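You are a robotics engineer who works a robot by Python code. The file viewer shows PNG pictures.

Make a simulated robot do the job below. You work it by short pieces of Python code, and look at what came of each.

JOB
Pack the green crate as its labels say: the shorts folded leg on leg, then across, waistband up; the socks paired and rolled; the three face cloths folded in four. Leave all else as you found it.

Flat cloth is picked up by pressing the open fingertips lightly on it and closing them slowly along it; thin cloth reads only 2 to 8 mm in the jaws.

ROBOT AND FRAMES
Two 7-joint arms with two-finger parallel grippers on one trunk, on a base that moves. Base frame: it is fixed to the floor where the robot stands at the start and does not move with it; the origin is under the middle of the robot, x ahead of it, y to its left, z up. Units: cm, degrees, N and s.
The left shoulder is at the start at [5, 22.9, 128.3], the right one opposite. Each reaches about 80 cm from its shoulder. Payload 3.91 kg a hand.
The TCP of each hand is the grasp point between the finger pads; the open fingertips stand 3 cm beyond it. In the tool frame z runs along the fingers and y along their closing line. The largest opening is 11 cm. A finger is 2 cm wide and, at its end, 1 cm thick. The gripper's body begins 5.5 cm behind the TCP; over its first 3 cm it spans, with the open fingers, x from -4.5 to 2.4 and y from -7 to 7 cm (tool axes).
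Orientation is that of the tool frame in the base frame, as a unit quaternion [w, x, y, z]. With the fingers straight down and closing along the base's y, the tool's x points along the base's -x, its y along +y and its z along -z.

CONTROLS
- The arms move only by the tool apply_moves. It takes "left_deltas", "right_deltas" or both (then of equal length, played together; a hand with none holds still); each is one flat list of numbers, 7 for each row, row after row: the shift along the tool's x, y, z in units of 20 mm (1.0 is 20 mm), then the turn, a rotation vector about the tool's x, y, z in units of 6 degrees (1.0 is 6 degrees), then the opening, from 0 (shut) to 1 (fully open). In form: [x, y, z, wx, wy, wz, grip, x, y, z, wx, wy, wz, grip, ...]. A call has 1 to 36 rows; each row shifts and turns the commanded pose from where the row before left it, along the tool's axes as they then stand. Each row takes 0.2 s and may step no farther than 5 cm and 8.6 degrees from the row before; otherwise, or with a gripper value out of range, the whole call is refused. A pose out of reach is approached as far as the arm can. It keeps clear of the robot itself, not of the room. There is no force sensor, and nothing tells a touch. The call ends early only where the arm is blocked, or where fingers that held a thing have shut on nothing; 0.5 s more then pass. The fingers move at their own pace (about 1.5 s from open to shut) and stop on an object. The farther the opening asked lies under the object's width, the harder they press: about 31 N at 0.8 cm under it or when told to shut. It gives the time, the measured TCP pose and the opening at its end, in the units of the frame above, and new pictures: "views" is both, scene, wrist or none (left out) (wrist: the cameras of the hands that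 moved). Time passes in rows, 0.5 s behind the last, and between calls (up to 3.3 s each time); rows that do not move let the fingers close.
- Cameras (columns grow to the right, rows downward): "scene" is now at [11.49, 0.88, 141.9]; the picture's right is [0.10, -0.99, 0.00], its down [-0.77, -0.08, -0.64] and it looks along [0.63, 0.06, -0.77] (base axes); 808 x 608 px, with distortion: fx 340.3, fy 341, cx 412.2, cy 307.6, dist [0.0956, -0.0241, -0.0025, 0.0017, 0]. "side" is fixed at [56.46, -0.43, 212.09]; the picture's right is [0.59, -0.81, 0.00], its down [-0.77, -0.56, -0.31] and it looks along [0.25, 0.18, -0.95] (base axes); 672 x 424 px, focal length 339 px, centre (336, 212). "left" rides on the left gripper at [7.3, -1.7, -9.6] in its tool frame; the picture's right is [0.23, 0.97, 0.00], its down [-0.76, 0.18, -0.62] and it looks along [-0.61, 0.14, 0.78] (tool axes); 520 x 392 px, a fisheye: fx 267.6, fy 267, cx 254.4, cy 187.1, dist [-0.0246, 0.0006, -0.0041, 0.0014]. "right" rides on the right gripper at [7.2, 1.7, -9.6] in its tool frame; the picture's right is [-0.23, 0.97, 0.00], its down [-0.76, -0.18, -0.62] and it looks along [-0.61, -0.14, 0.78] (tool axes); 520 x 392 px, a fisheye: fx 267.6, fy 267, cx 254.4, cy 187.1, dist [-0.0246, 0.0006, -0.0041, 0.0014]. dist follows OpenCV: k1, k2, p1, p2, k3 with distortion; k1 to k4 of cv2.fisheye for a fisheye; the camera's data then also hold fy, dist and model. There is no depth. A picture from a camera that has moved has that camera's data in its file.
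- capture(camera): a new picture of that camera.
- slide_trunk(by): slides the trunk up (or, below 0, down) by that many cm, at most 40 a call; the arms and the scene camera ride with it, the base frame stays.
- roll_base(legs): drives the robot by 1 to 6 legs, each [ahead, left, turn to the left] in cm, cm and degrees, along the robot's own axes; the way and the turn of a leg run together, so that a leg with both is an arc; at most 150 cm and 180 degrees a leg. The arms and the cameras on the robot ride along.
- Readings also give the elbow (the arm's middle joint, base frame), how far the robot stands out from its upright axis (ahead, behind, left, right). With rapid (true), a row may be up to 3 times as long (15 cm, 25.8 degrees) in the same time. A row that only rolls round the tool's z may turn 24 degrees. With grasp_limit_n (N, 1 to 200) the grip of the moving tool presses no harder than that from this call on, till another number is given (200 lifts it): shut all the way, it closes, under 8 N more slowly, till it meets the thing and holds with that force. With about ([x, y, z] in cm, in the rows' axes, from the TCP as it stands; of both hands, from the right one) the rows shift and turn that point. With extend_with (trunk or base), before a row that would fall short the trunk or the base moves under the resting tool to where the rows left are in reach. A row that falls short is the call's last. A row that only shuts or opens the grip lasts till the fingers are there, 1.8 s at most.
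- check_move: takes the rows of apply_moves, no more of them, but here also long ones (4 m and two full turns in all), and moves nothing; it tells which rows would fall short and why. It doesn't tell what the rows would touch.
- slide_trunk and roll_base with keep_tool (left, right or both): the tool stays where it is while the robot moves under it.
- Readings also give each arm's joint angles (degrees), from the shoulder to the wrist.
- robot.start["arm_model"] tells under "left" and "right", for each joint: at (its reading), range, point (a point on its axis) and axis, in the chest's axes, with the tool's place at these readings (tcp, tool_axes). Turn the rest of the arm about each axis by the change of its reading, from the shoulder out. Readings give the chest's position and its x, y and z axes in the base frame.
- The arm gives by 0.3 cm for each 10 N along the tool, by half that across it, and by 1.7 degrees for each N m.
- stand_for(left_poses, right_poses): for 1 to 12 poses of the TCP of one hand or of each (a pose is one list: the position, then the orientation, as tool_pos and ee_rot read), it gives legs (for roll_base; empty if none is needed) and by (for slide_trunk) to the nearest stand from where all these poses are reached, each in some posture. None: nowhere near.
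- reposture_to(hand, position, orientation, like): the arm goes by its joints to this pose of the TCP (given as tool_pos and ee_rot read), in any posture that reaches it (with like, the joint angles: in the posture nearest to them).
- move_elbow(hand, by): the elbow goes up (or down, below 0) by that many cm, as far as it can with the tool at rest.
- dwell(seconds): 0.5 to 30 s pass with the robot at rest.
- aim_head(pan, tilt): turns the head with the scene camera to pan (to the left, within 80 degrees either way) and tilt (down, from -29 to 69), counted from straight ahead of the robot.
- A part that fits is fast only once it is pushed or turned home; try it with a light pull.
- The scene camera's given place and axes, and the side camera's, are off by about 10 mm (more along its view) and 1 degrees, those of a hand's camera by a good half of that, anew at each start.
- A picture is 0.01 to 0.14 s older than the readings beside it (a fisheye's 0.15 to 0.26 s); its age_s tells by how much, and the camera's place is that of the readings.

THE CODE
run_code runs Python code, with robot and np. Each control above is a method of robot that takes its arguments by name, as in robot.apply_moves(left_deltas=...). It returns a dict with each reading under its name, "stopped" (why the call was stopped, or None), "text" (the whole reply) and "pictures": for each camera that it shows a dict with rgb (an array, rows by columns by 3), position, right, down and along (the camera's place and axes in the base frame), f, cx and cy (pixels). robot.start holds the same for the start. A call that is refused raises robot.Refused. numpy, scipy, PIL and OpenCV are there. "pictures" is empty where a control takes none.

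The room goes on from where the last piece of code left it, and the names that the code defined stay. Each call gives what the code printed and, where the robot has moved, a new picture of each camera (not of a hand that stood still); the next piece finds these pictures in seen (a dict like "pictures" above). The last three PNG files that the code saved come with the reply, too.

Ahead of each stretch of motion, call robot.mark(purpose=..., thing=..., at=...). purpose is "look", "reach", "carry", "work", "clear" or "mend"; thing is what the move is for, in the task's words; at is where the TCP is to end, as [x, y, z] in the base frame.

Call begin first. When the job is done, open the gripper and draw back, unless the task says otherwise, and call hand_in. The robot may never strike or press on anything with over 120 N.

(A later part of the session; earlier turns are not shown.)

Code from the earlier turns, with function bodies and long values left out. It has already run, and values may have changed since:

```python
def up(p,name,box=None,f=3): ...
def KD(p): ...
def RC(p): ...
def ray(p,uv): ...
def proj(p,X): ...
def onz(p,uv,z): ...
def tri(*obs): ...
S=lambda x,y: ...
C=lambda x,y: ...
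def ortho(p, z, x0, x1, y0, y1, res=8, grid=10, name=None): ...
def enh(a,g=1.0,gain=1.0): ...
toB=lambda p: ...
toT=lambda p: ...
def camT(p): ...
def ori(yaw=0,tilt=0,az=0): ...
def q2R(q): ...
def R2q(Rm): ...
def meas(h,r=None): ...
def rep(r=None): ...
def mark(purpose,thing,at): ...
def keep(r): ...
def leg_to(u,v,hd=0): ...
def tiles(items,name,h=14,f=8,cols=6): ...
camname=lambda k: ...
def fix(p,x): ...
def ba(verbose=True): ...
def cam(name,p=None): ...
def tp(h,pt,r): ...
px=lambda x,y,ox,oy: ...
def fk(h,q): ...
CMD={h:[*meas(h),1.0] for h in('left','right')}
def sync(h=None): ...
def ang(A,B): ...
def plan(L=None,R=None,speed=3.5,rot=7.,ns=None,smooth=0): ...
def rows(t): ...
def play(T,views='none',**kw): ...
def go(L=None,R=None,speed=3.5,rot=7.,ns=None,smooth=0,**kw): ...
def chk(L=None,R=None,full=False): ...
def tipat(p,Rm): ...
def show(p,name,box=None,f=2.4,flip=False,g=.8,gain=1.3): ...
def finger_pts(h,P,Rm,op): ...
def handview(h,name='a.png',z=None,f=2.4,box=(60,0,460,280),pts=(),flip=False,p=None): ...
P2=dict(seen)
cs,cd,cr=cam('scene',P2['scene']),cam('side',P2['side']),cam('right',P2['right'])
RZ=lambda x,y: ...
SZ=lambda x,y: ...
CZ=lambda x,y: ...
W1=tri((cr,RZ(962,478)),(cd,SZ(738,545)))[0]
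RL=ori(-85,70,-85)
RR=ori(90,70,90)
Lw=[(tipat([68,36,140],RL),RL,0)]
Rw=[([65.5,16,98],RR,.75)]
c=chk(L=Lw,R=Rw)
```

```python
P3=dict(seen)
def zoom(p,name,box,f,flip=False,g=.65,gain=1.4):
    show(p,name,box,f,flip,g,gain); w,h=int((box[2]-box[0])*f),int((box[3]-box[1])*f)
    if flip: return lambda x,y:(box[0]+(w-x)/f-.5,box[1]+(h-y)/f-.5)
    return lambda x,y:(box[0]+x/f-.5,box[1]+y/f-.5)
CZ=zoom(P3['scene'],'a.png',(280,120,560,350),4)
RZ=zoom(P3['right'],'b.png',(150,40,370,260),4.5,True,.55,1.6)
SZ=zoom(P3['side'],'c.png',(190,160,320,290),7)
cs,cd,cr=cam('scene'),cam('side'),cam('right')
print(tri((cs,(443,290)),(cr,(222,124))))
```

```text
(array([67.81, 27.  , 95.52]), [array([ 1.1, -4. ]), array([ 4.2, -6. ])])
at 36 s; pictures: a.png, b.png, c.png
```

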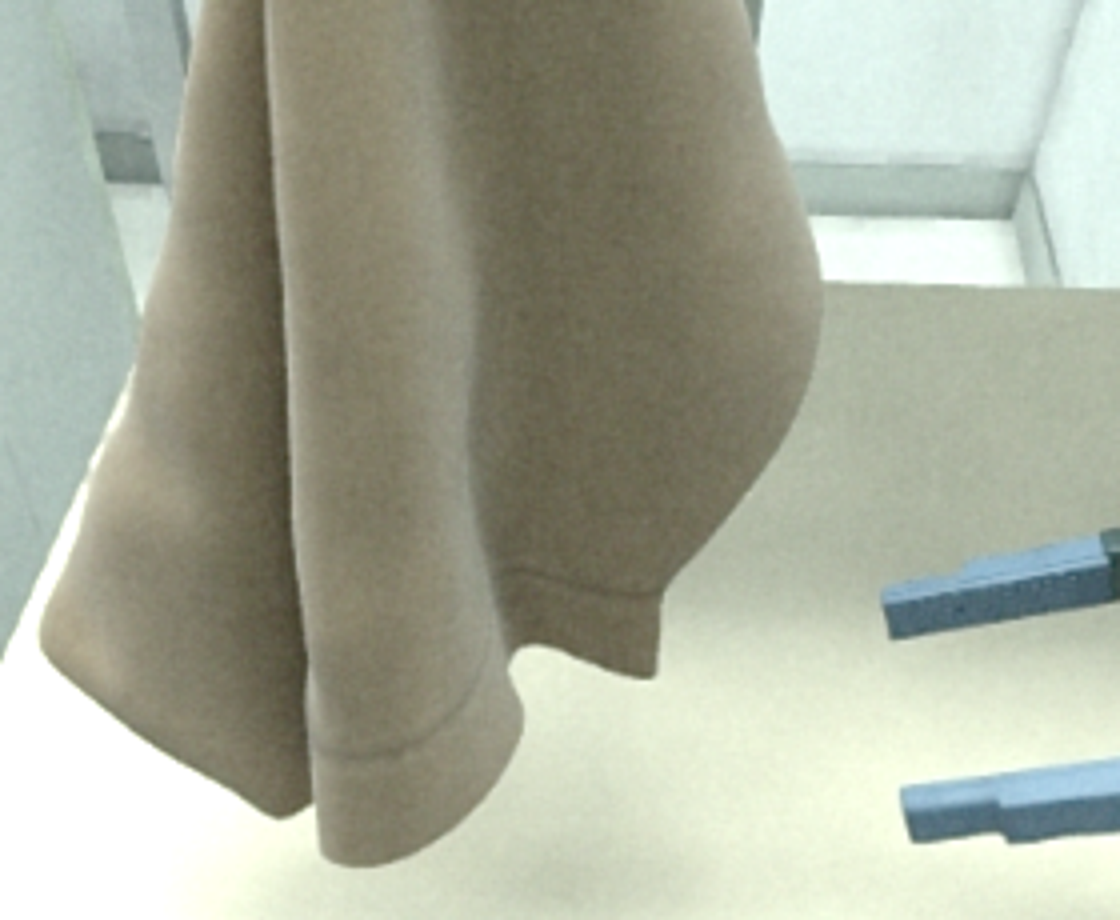

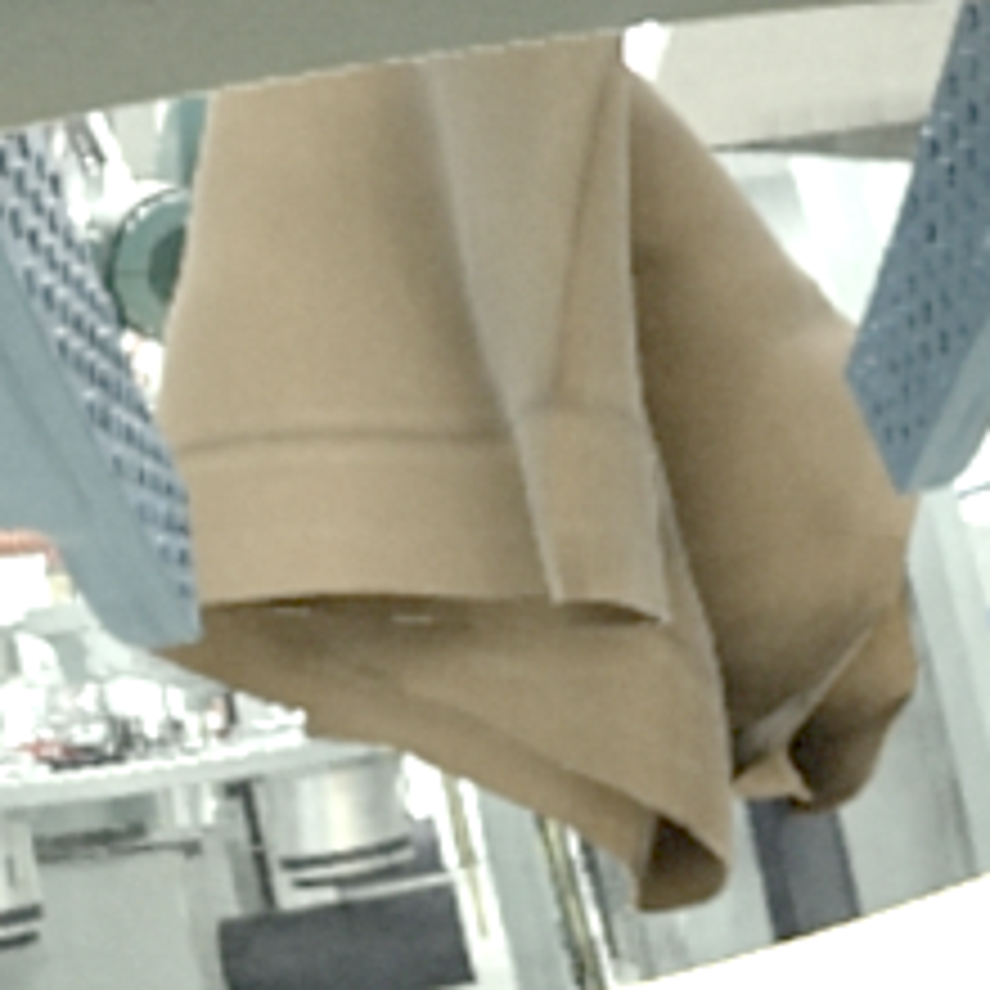

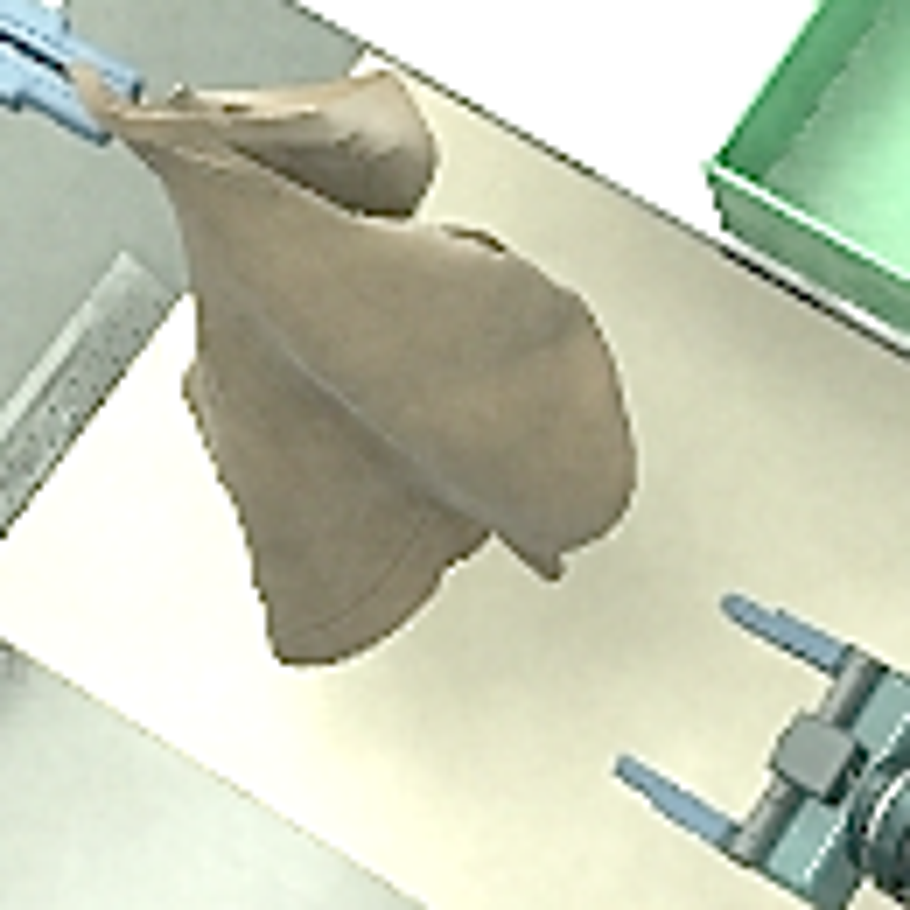

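```python
W1=tri((cs,CZ(655,680)),(cr,RZ(556,601)),(cd,SZ(555,582))); print(W1)
print(tri((cs,CZ(663,595)),(cr,RZ(517,412))))
print(tri((cs,CZ(530,645)),(cr,RZ(668,622))))
print(tri((cs,CZ(520,570)),(cr,RZ(645,420))))
```

```text
(array([66.48, 27.13, 96.44]), [array([ 0. , -1.2]), array([-1.6, -0.8]), array([-0.3,  0.6])])
(array([ 66.49,  27.17, 100.28]), [array([-0.2,  0.7]), array([-0.6,  0.9])])
(array([68.98, 31.78, 95.63]), [array([ 0.7, -2.9]), array([ 2.5, -3.6])])
(array([69.19, 31.89, 99.91]), [array([ 2.6, -6.6]), array([ 5.1, -8.1])])
at 36 s; pictures: none, as the robot has not moved
```

```python
RR=ori(84,70,84)
pg=tipat([67.4,30.6,98.2],RR)
r=go(R=[(pg-RR[:,2]*5,RR,.55),(pg,RR,.5)],speed=[2.5,1.8],views='wrist')
show(r['pictures']['right'],'a.png',(130,40,390,260),3.5,True,.55,1.6)
r=go(R=[(None,None,0)],views='wrist'); rep()
show(r['pictures']['right'],'b.png',(130,40,390,260),3.5,True,.55,1.6)
```

```text
left tcp [ 67.82  38.85 141.  ] tip [ 68.08  36.04 139.98] z [ 0.08 -0.94 -0.34] y [1.   0.09 0.  ] open 0.35 elb [ 54.  66. 122.] q [ 93.  30. -31.  81. 115. -86. -18.]
right tcp [67.16 27.8  99.17] tip [67.46 30.61 98.16] z [ 0.1   0.94 -0.34] y [-0.99  0.11 -0.  ] open 0.32 elb [ 45. -11.  99.] q [ 40.  36. -48. 104. 100. -49. -48.]
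t 42.7 chest [ 21.9  28.9 118.3] head 0.1 out [52.0, 30.0, 44.0, 47.0]
at 43 s; pictures: scene, right, side, a.png, b.png
```

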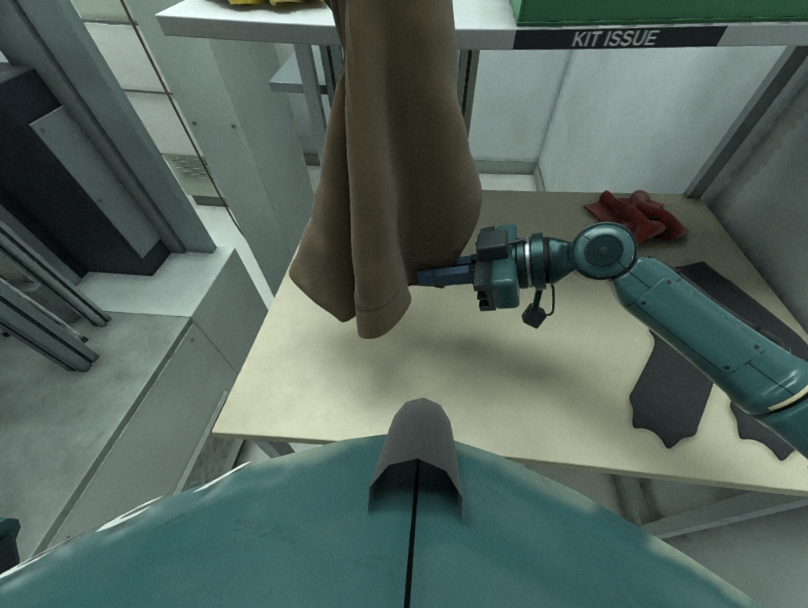

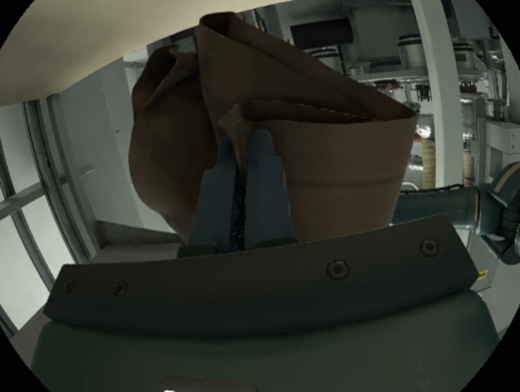

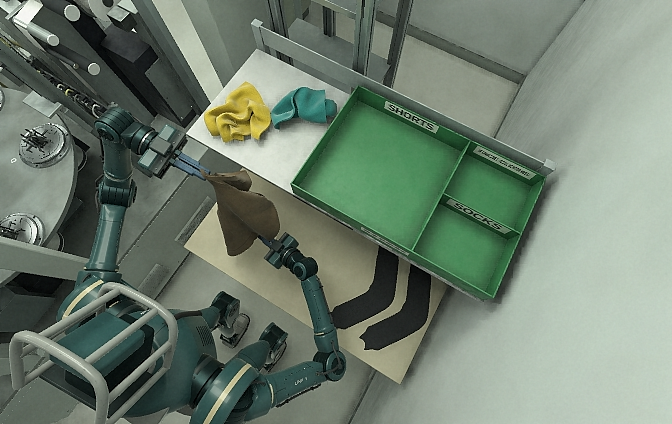

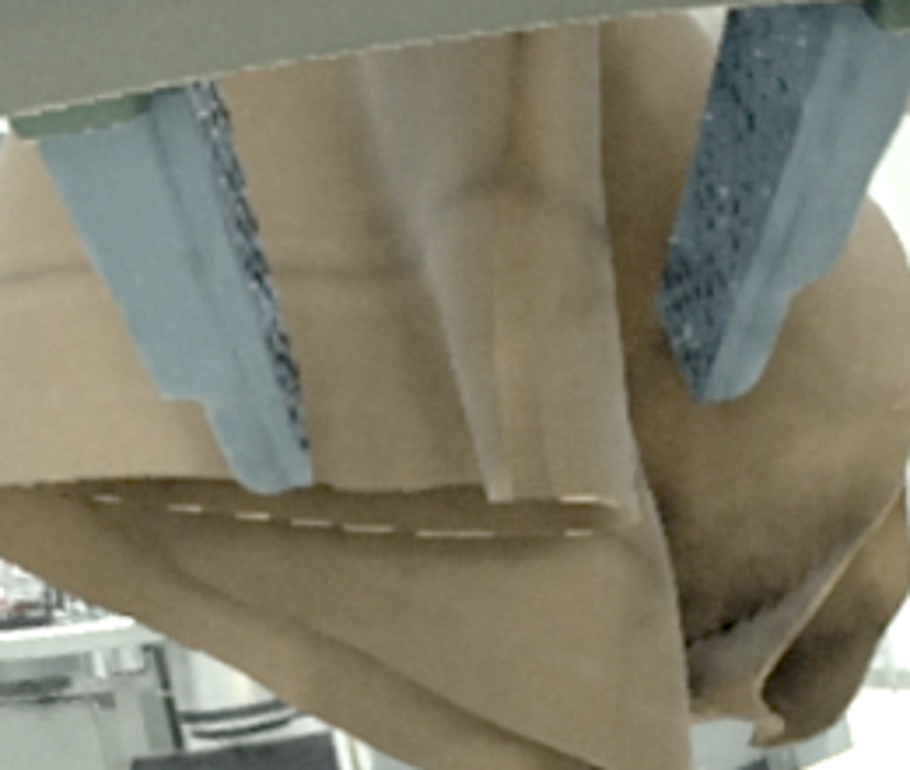

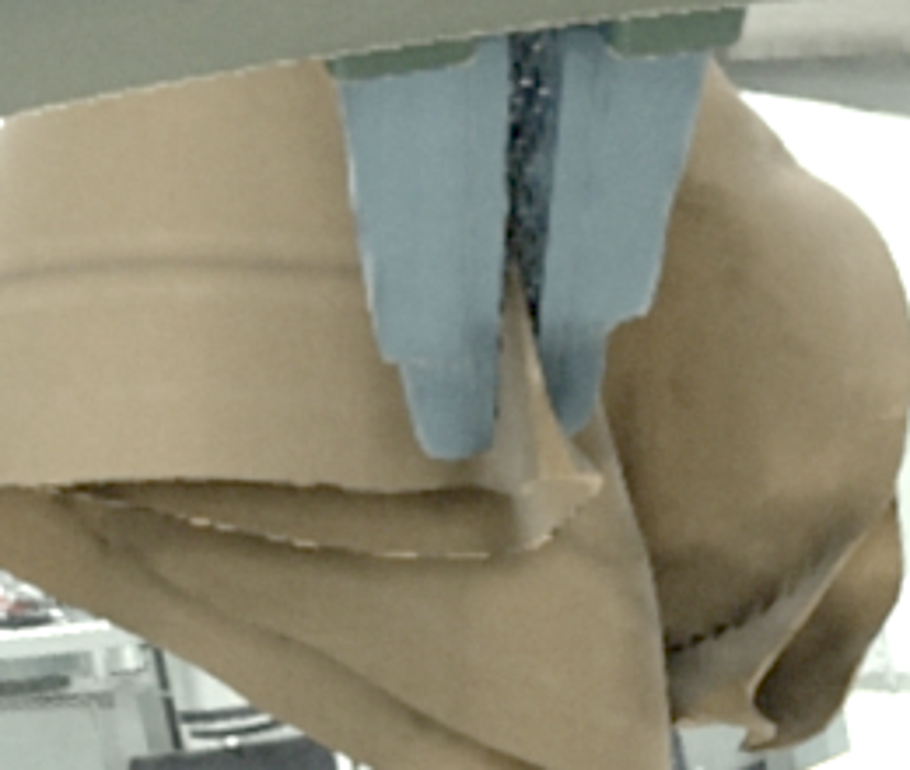

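```python
RR=ori(84,65,84); RL=ori(-85,70,-85)
Lw=[(tipat([68,47,130],RL),RL,0),(tipat([68,50,117],RL),RL,0),(tipat([68,41,102],RL),RL,0)]
Rw=[(tipat([66,23,110],RR),RR,0),(tipat([66,21,127],RR),RR,0),(tipat([66,28,141],RR),RR,0)]
c=chk(L=Lw,R=Rw)
if 'every row' in c['text']:
    mark('work','shorts',Rw[-1][0])
    r=go(L=Lw,R=Rw,speed=3,smooth=3); rep()
```

```text
every row is in reach
left tcp [ 67.86  43.64 103.85] tip [ 68.1   40.79 102.93] z [ 0.08 -0.95 -0.31] y [ 1.    0.08 -0.  ] open 0.35 elb [40. 73. 99.] q [ 31.  43. -22. 102. 113. -71. -57.]
right tcp [ 65.75  25.68 141.36] tip [ 66.02  28.34 140.01] z [ 0.09  0.89 -0.45] y [-0.99  0.1   0.  ] open 0.35 elb [ 55.  -6. 125.] q [101.  25. -41.  81. 114. -83. -11.]
t 50.1 chest [ 21.9  28.9 118.3] head 0.1 out [51.0, 30.0, 51.0, 42.0]
at 50 s; pictures: scene, right, left, side
```

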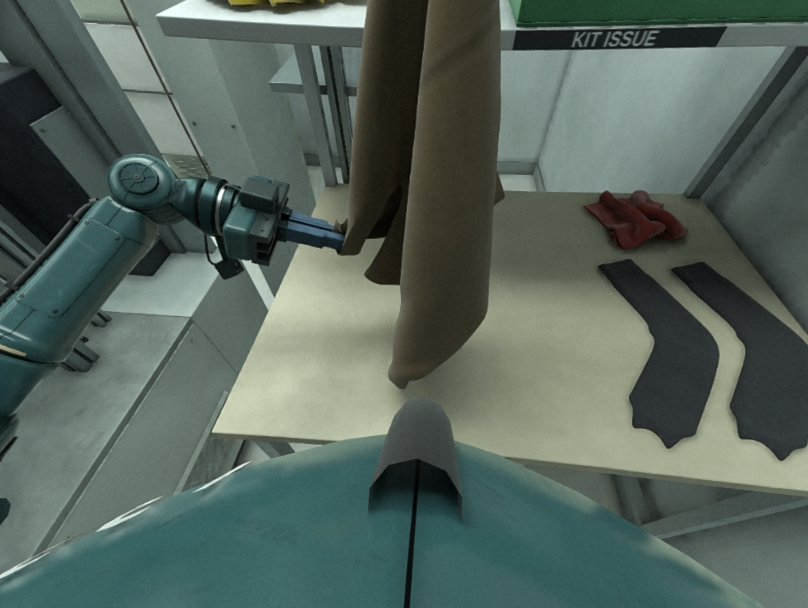

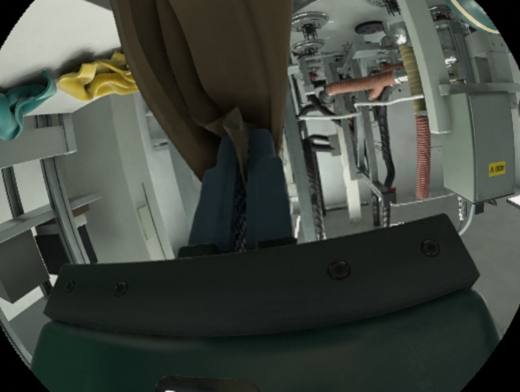

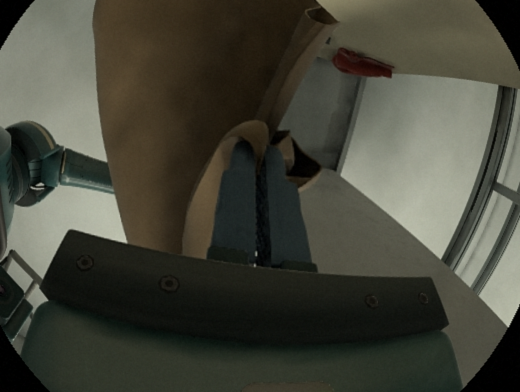

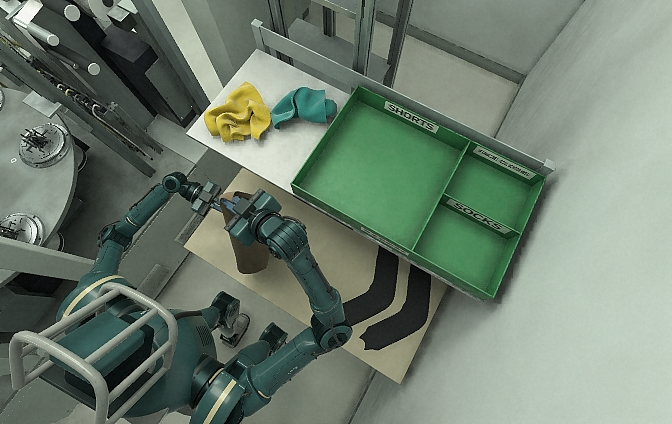

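```python
mark('clear','shorts',[67,52,103])
r=go(L=[(CMD['left'][0]+[0,0,1.5],None,.3),(None,None,.6),(tipat([67,49,102],RL),RL,.6)],speed=2.5,ns=[2,1,4]); r=keep(robot.dwell(seconds=1.5)); rep()
```

```text
left tcp [ 66.84  51.83 103.02] tip [ 67.1   49.02 102.  ] z [ 0.09 -0.94 -0.34] y [ 1.    0.09 -0.  ] open 6.61 elb [ 37.  76. 101.] q [ 25.  52. -14.  98. 120. -77. -66.]
right tcp [ 65.64  25.24 142.21] tip [ 65.93  27.94 140.95] z [ 0.1   0.9  -0.42] y [-0.99  0.11 -0.  ] open 0.35 elb [ 55.  -6. 125.] q [101.  25. -40.  82. 114. -82. -11.]
t 54.0 chest [ 22.   29.  118.3] head 0.1 out [50.0, 30.0, 54.0, 42.0]
at 54 s; pictures: scene, right, left, side
```

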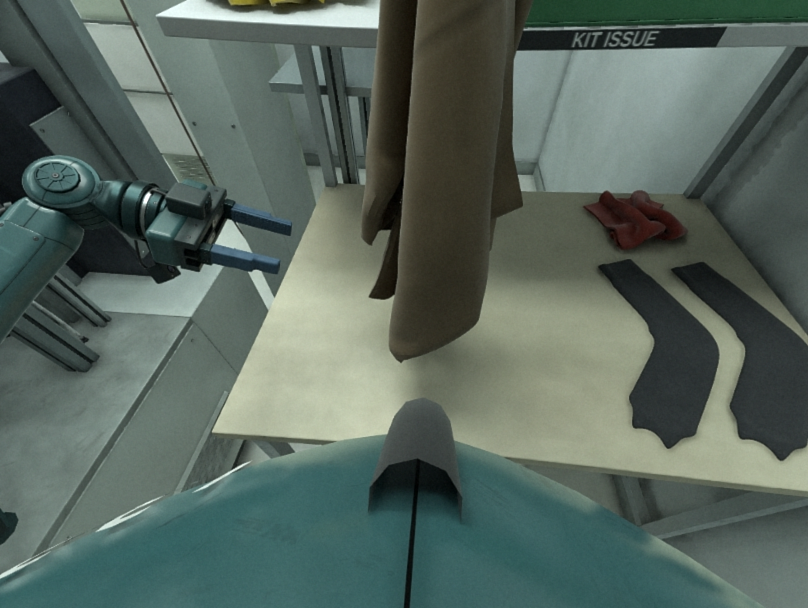

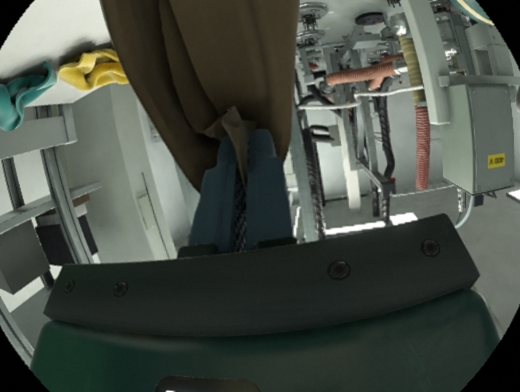

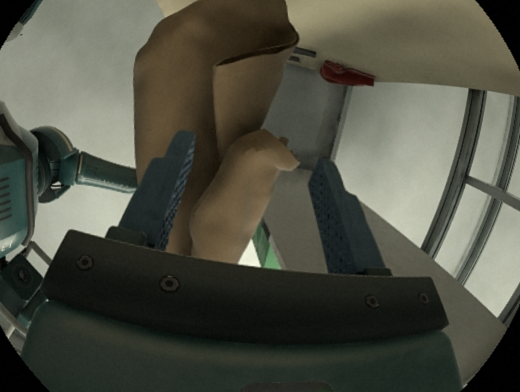

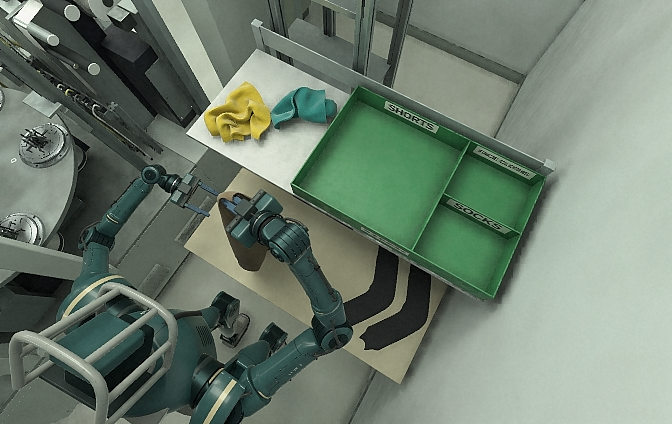

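```python
P4=dict(seen)
CZ=zoom(P4['scene'],'a.png',(330,0,570,380),3)
LZ=zoom(P4['left'],'b.png',(110,0,370,280),4,True,.6,1.5)
SZ=zoom(P4['side'],'c.png',(190,170,310,290),7)
```

```text
at 54 s; pictures: a.png, b.png, c.png
```

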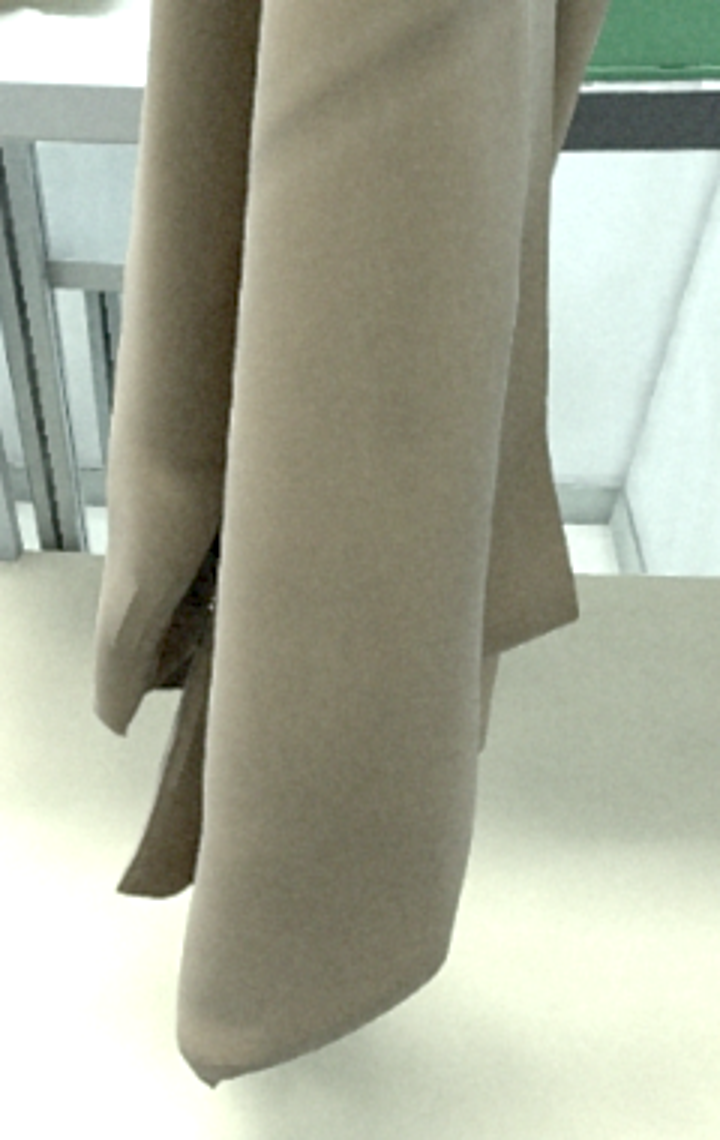

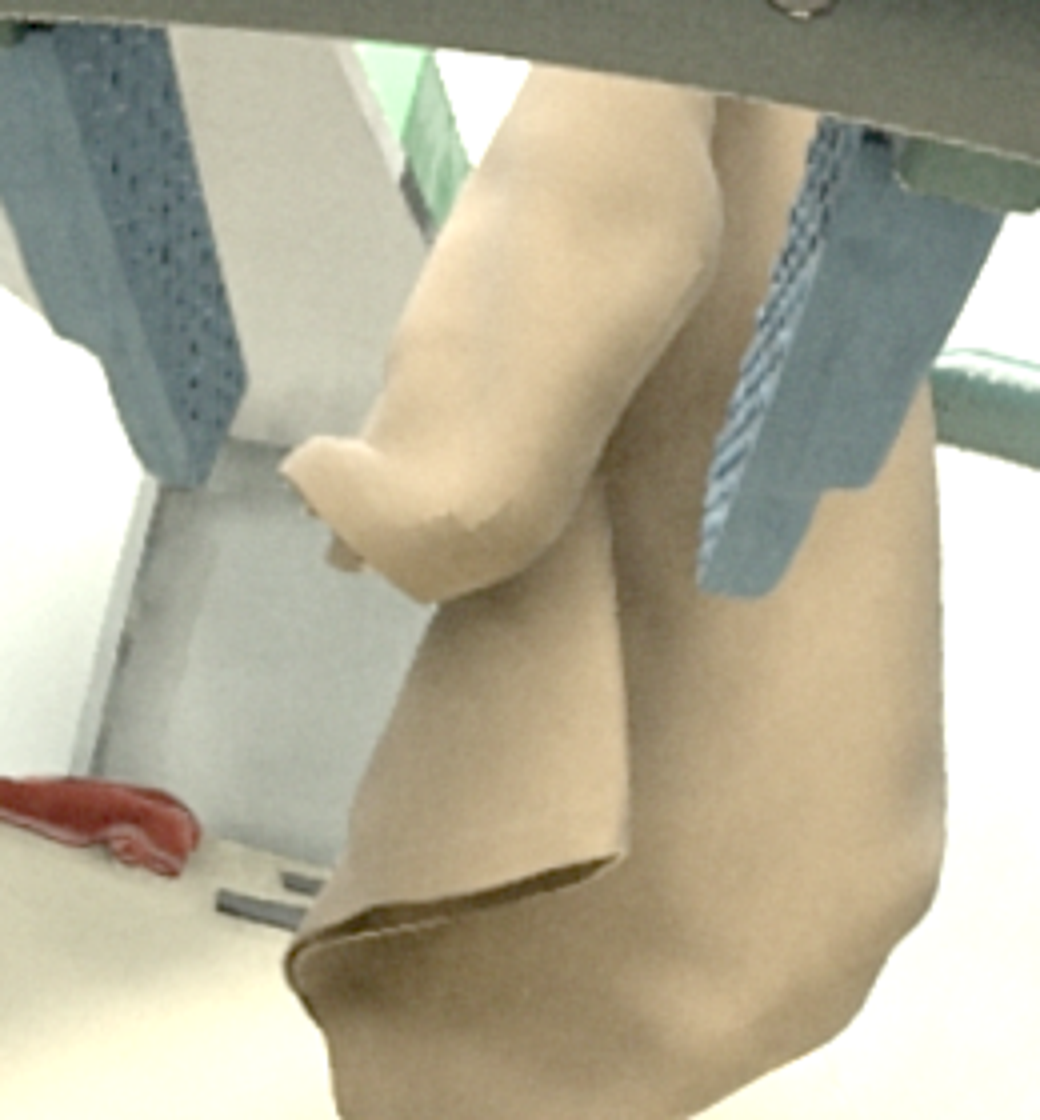

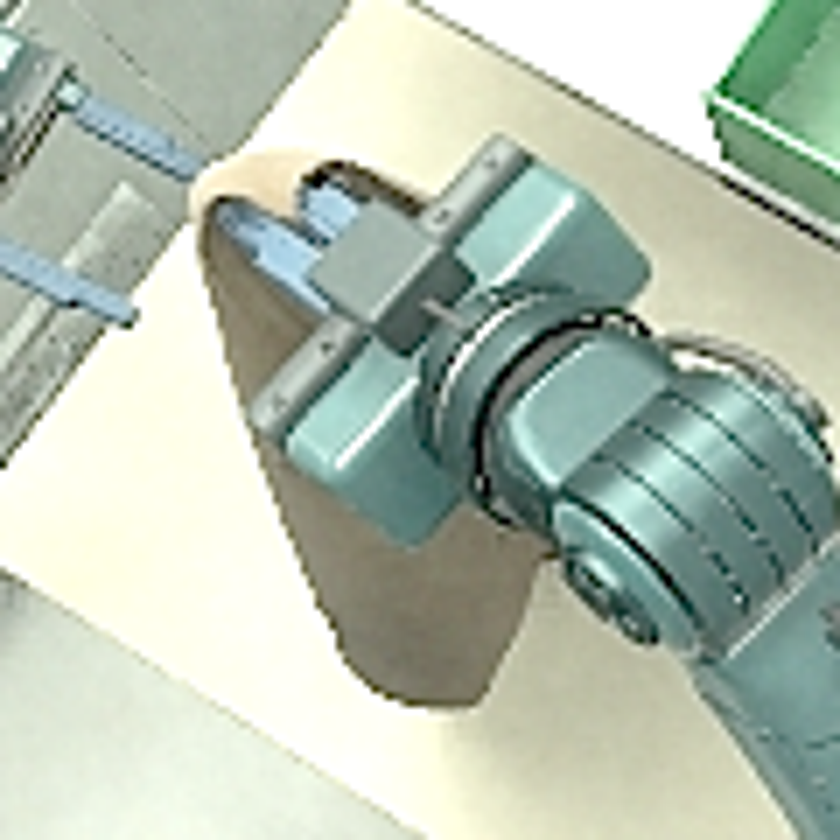

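```python
o=lambda t:ori(88,t,88)
Rw=[(tipat([65,44,136],o(65)),o(65),0),(tipat([65,39,124],o(55)),o(55),0),(tipat([65,26,108],o(40)),o(40),0),(tipat([65,8,96],o(25)),o(25),0)]
Lw=[([60,63,103],ori(-85,25,-85),.6),None,None,([60,60,101],ori(-85,10,-85),.6)]
c=chk(L=Lw,R=Rw)
if 'every row' in c['text']:
    mark('work','shorts',Rw[-1][0])
    r=go(L=Lw,R=Rw,speed=2.6,smooth=2); rep()
```

```text
every row is in reach
left tcp [ 60.07  60.06 101.02] tip [60.11 59.53 98.07] z [ 0.02 -0.17 -0.98] y [1.   0.09 0.  ] open 6.61 elb [ 37.  80. 110.] q [  41.   67.  -29.  118.   88. -103.  -43.]
right tcp [64.98  6.68 98.62] tip [65.04  7.95 95.9 ] z [ 0.02  0.42 -0.91] y [-1.    0.04 -0.01] open 0.32 elb [ 42. -20. 112.] q [ 64.  62. -62. 109.  97. -80. -45.]
t 63.7 chest [ 21.9  29.  118.4] head 0.1 out [49.0, 30.0, 58.0, 56.0]
at 64 s; pictures: scene, right, left, side
```

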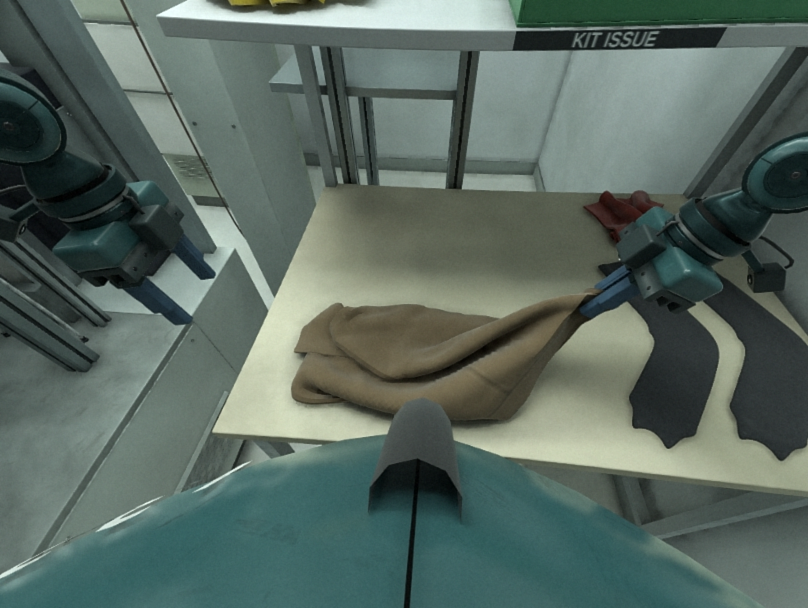

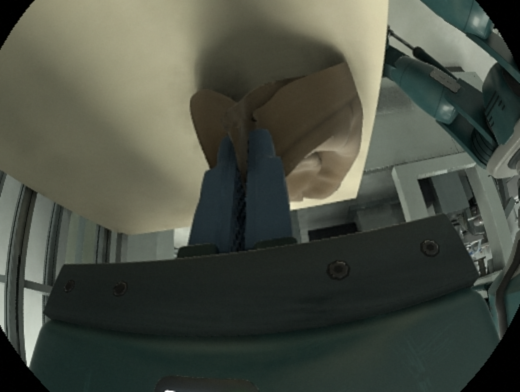

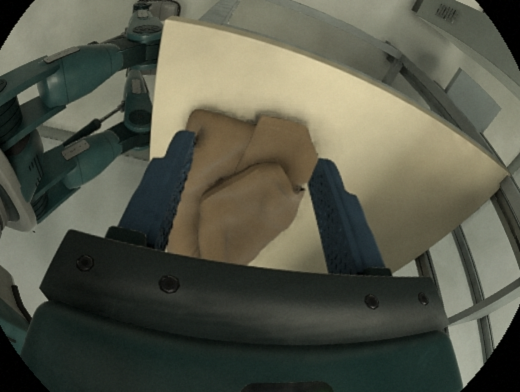

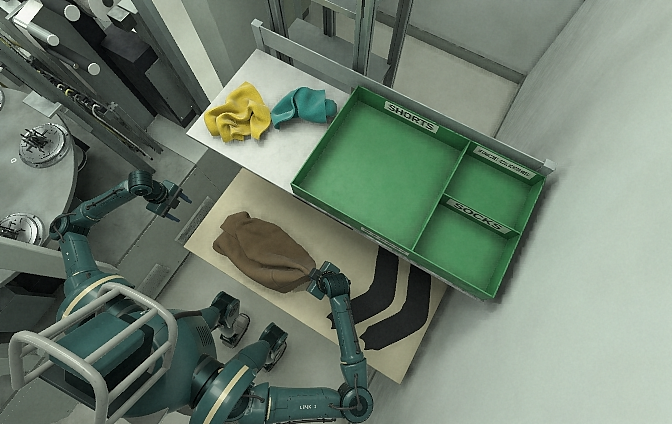

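```python
P5=dict(seen)
CZ=zoom(P5['scene'],'a.png',(280,270,620,440),4,g=.75,gain=1.3)
LZ=zoom(P5['left'],'b.png',(160,90,350,280),5.5,True,.7,1.4)
SZ=zoom(P5['side'],'c.png',(200,195,335,305),8)
```

```text
at 64 s; pictures: a.png, b.png, c.png
```

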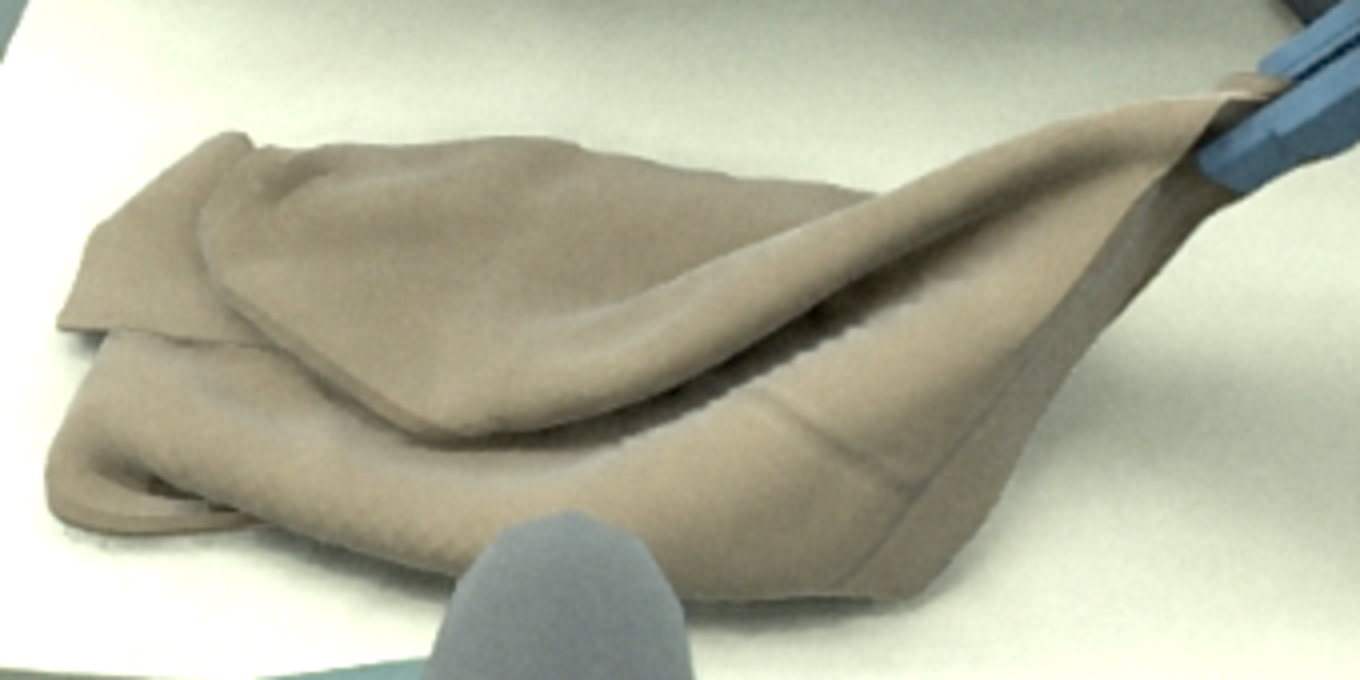

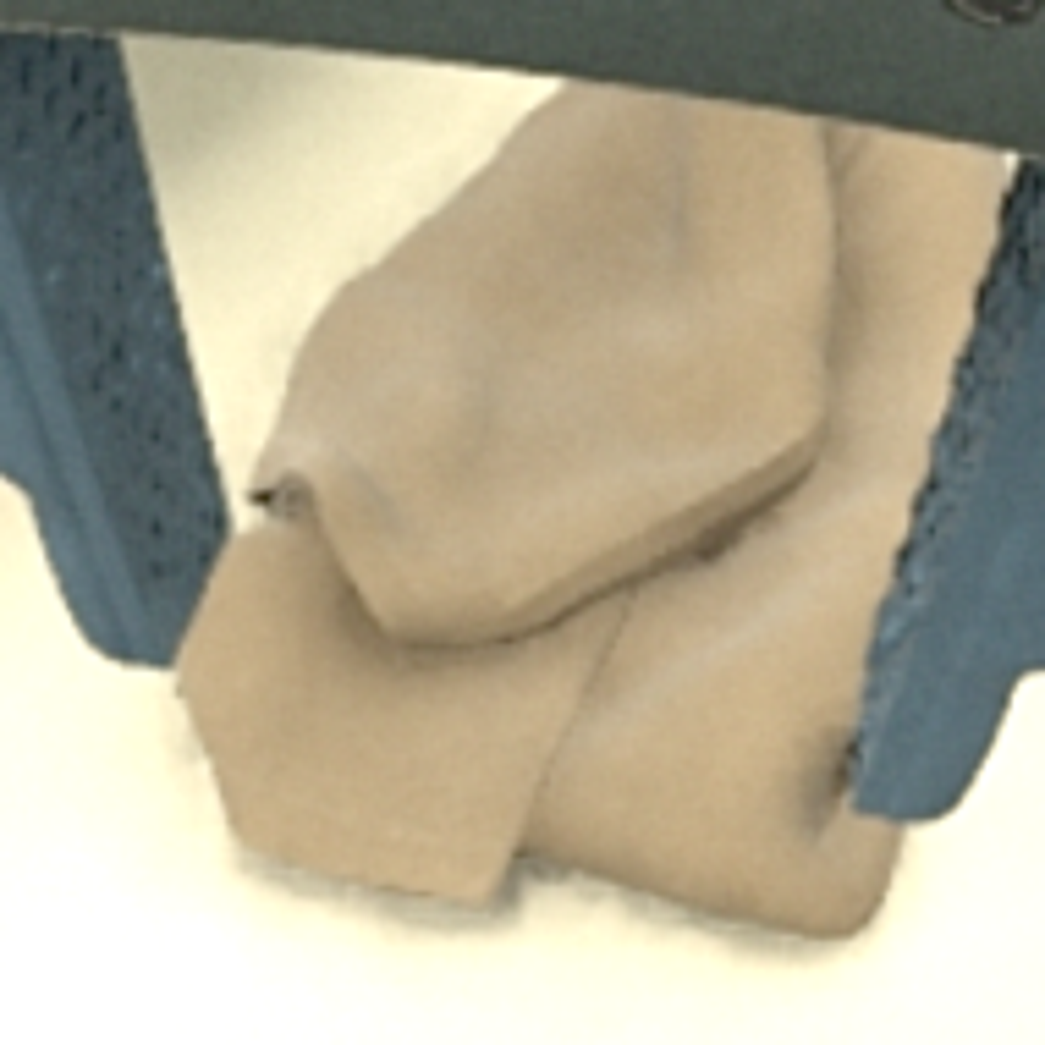

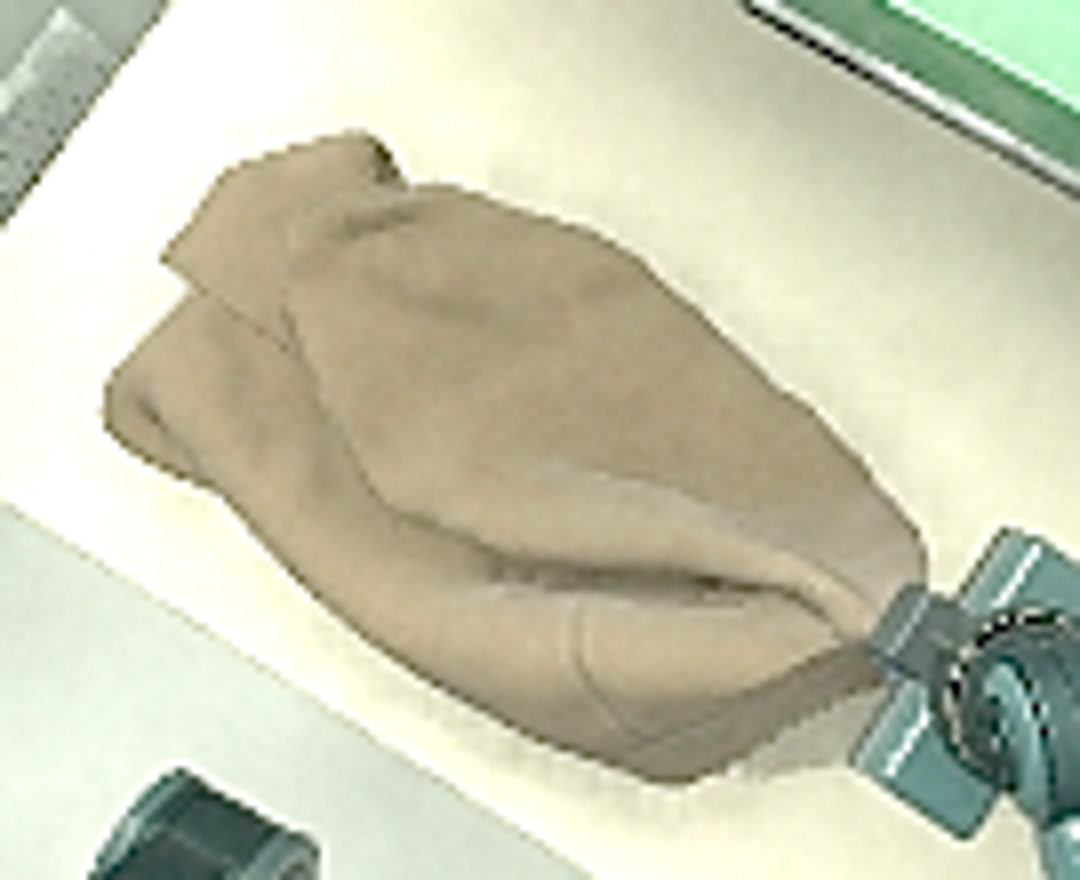

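```python
cs,cd,cl=cam('scene',P5['scene']),cam('side',P5['side']),cam('left',P5['left'])
print('step',tri((cs,CZ(580,148)),(cd,SZ(610,240)),(cl,LZ(345,285))))
print('foldend',tri((cs,CZ(258,148)),(cd,SZ(408,186)),(cl,LZ(248,495))))
print('X',tri((cs,CZ(200,225)),(cd,SZ(285,255)),(cl,LZ(395,640))))
print('crotch',tri((cs,CZ(440,440)),(cd,SZ(392,510)),(cl,LZ(818,450))))
print('I2',tri((cs,CZ(58,326)),(cd,SZ(162,260)),(cl,LZ(487,905))))
RL=ori(-100,0)
Lw=[([70,50,94],ori(-92,5,-92),.6),([79,39,91],RL,.6)]
c=chk(L=Lw)
if 'every row' in c['text']:
    mark('reach','shorts',[77,35,85])
    r=go(L=Lw,smooth=2,views='wrist'); rep()
    LZ=zoom(r['pictures']['left'],'b.png',(60,0,460,280),3,True,.7,1.4)
```

```text
step (array([74.83, 31.46, 82.45]), [array([-7.2, -2.1]), array([2.3, 3.2]), array([1.8, 1.8])])
foldend (array([72.15, 43.83, 83.56]), [array([6.1, 0.5]), array([-2.5, -0.6]), array([ 1.6, -0.9])])
X (array([66.85, 46.41, 83.36]), [array([0.1, 3.9]), array([-0.1, -1.3]), array([0.5, 2.9])])
crotch (array([58.58, 34.59, 82.25]), [array([0.4, 0.8]), array([-0.6,  0.4]), array([2.1, 0.8])])
I2 (array([62.93, 51.98, 81.51]), [array([0.2, 0.8]), array([-0.5,  0.5]), array([3.1, 1.3])])
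every row is in reach
left tcp [79.12 39.12 90.94] tip [79.12 39.12 87.94] z [-0.  0. -1.] y [ 0.98 -0.17 -0.  ] open 6.61 elb [ 55.  57. 107.] q [ 67.  14. -62.  62.  60. -97. -59.]
right tcp [64.96  6.77 98.68] tip [65.02  8.04 95.96] z [ 0.02  0.42 -0.91] y [-1.    0.04 -0.01] open 0.32 elb [ 42. -20. 112.] q [ 64.  62. -62. 109.  97. -80. -44.]
t 66.5 chest [ 21.9  29.  118.3] head 0.1 out [63.0, 30.0, 36.0, 56.0]
at 67 s; pictures: scene, left, side, b.png
```

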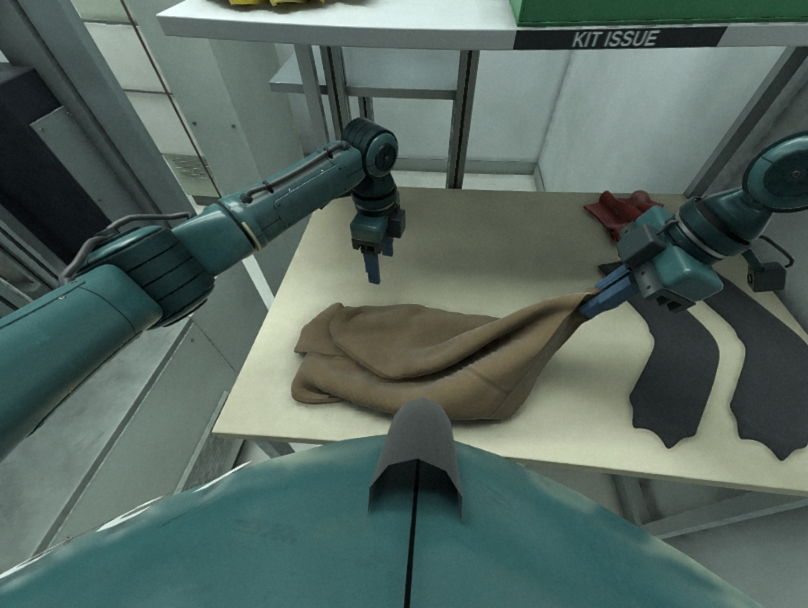

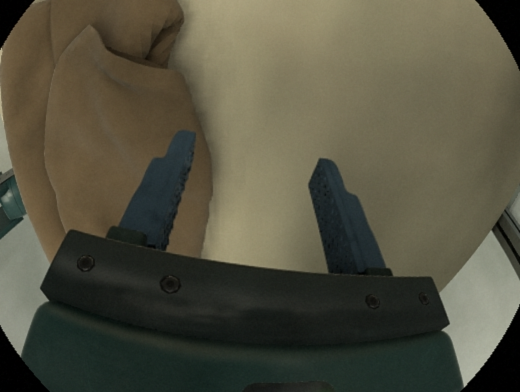

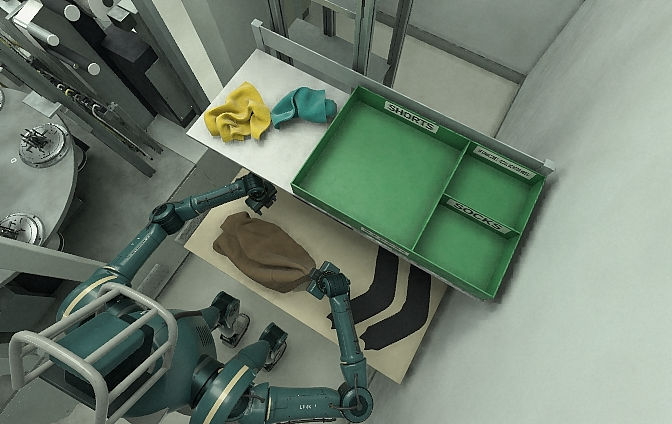

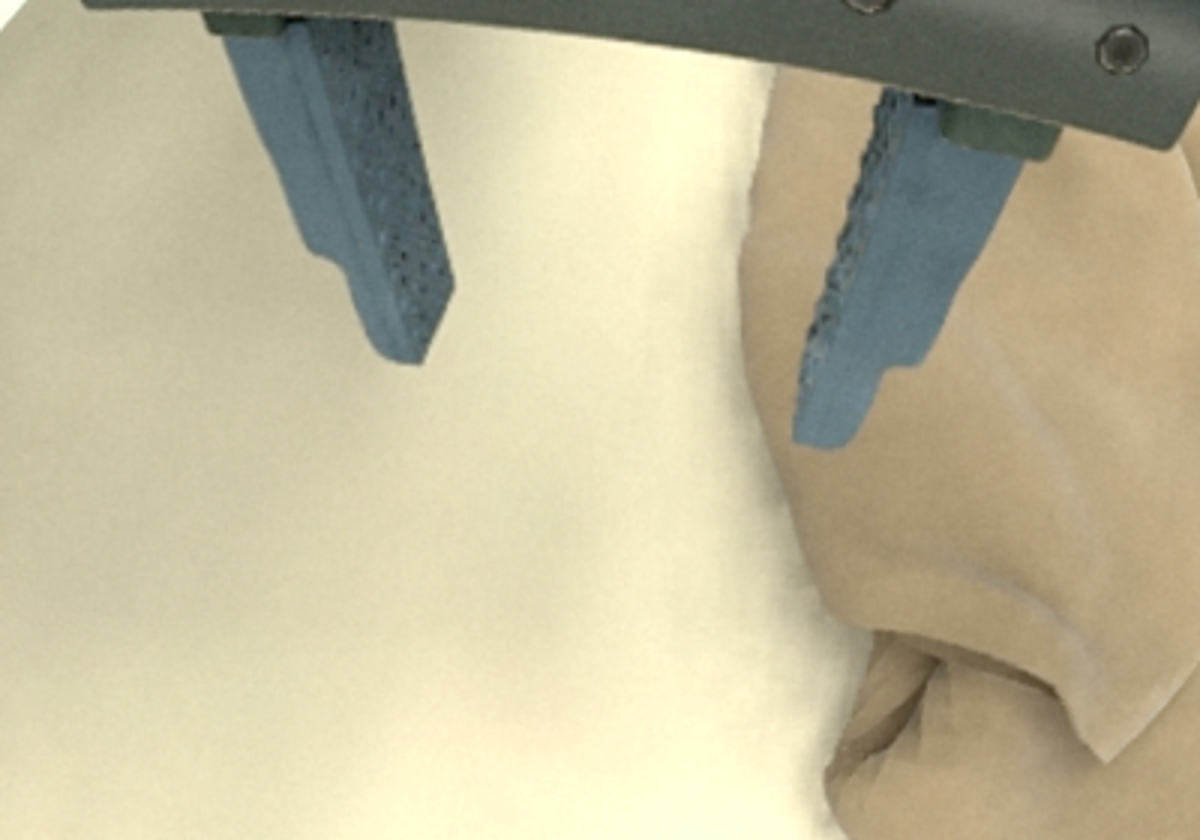

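```python
P6=dict(seen)
def orth3(cams,z,box,res=16,grid=5,names='abc'):
    for c,n in zip(cams,names):
        c=dict(c); c['rgb']=enh(c['rgb'],.75,1.25); ortho(c,z,*box,res,grid,name=n+'.png')
orth3([cam('left'),cam('side',P5['side']),cam('scene')],81,(50,85,5,58),20)
```

```text
at 67 s; pictures: a.png, b.png, c.png
```

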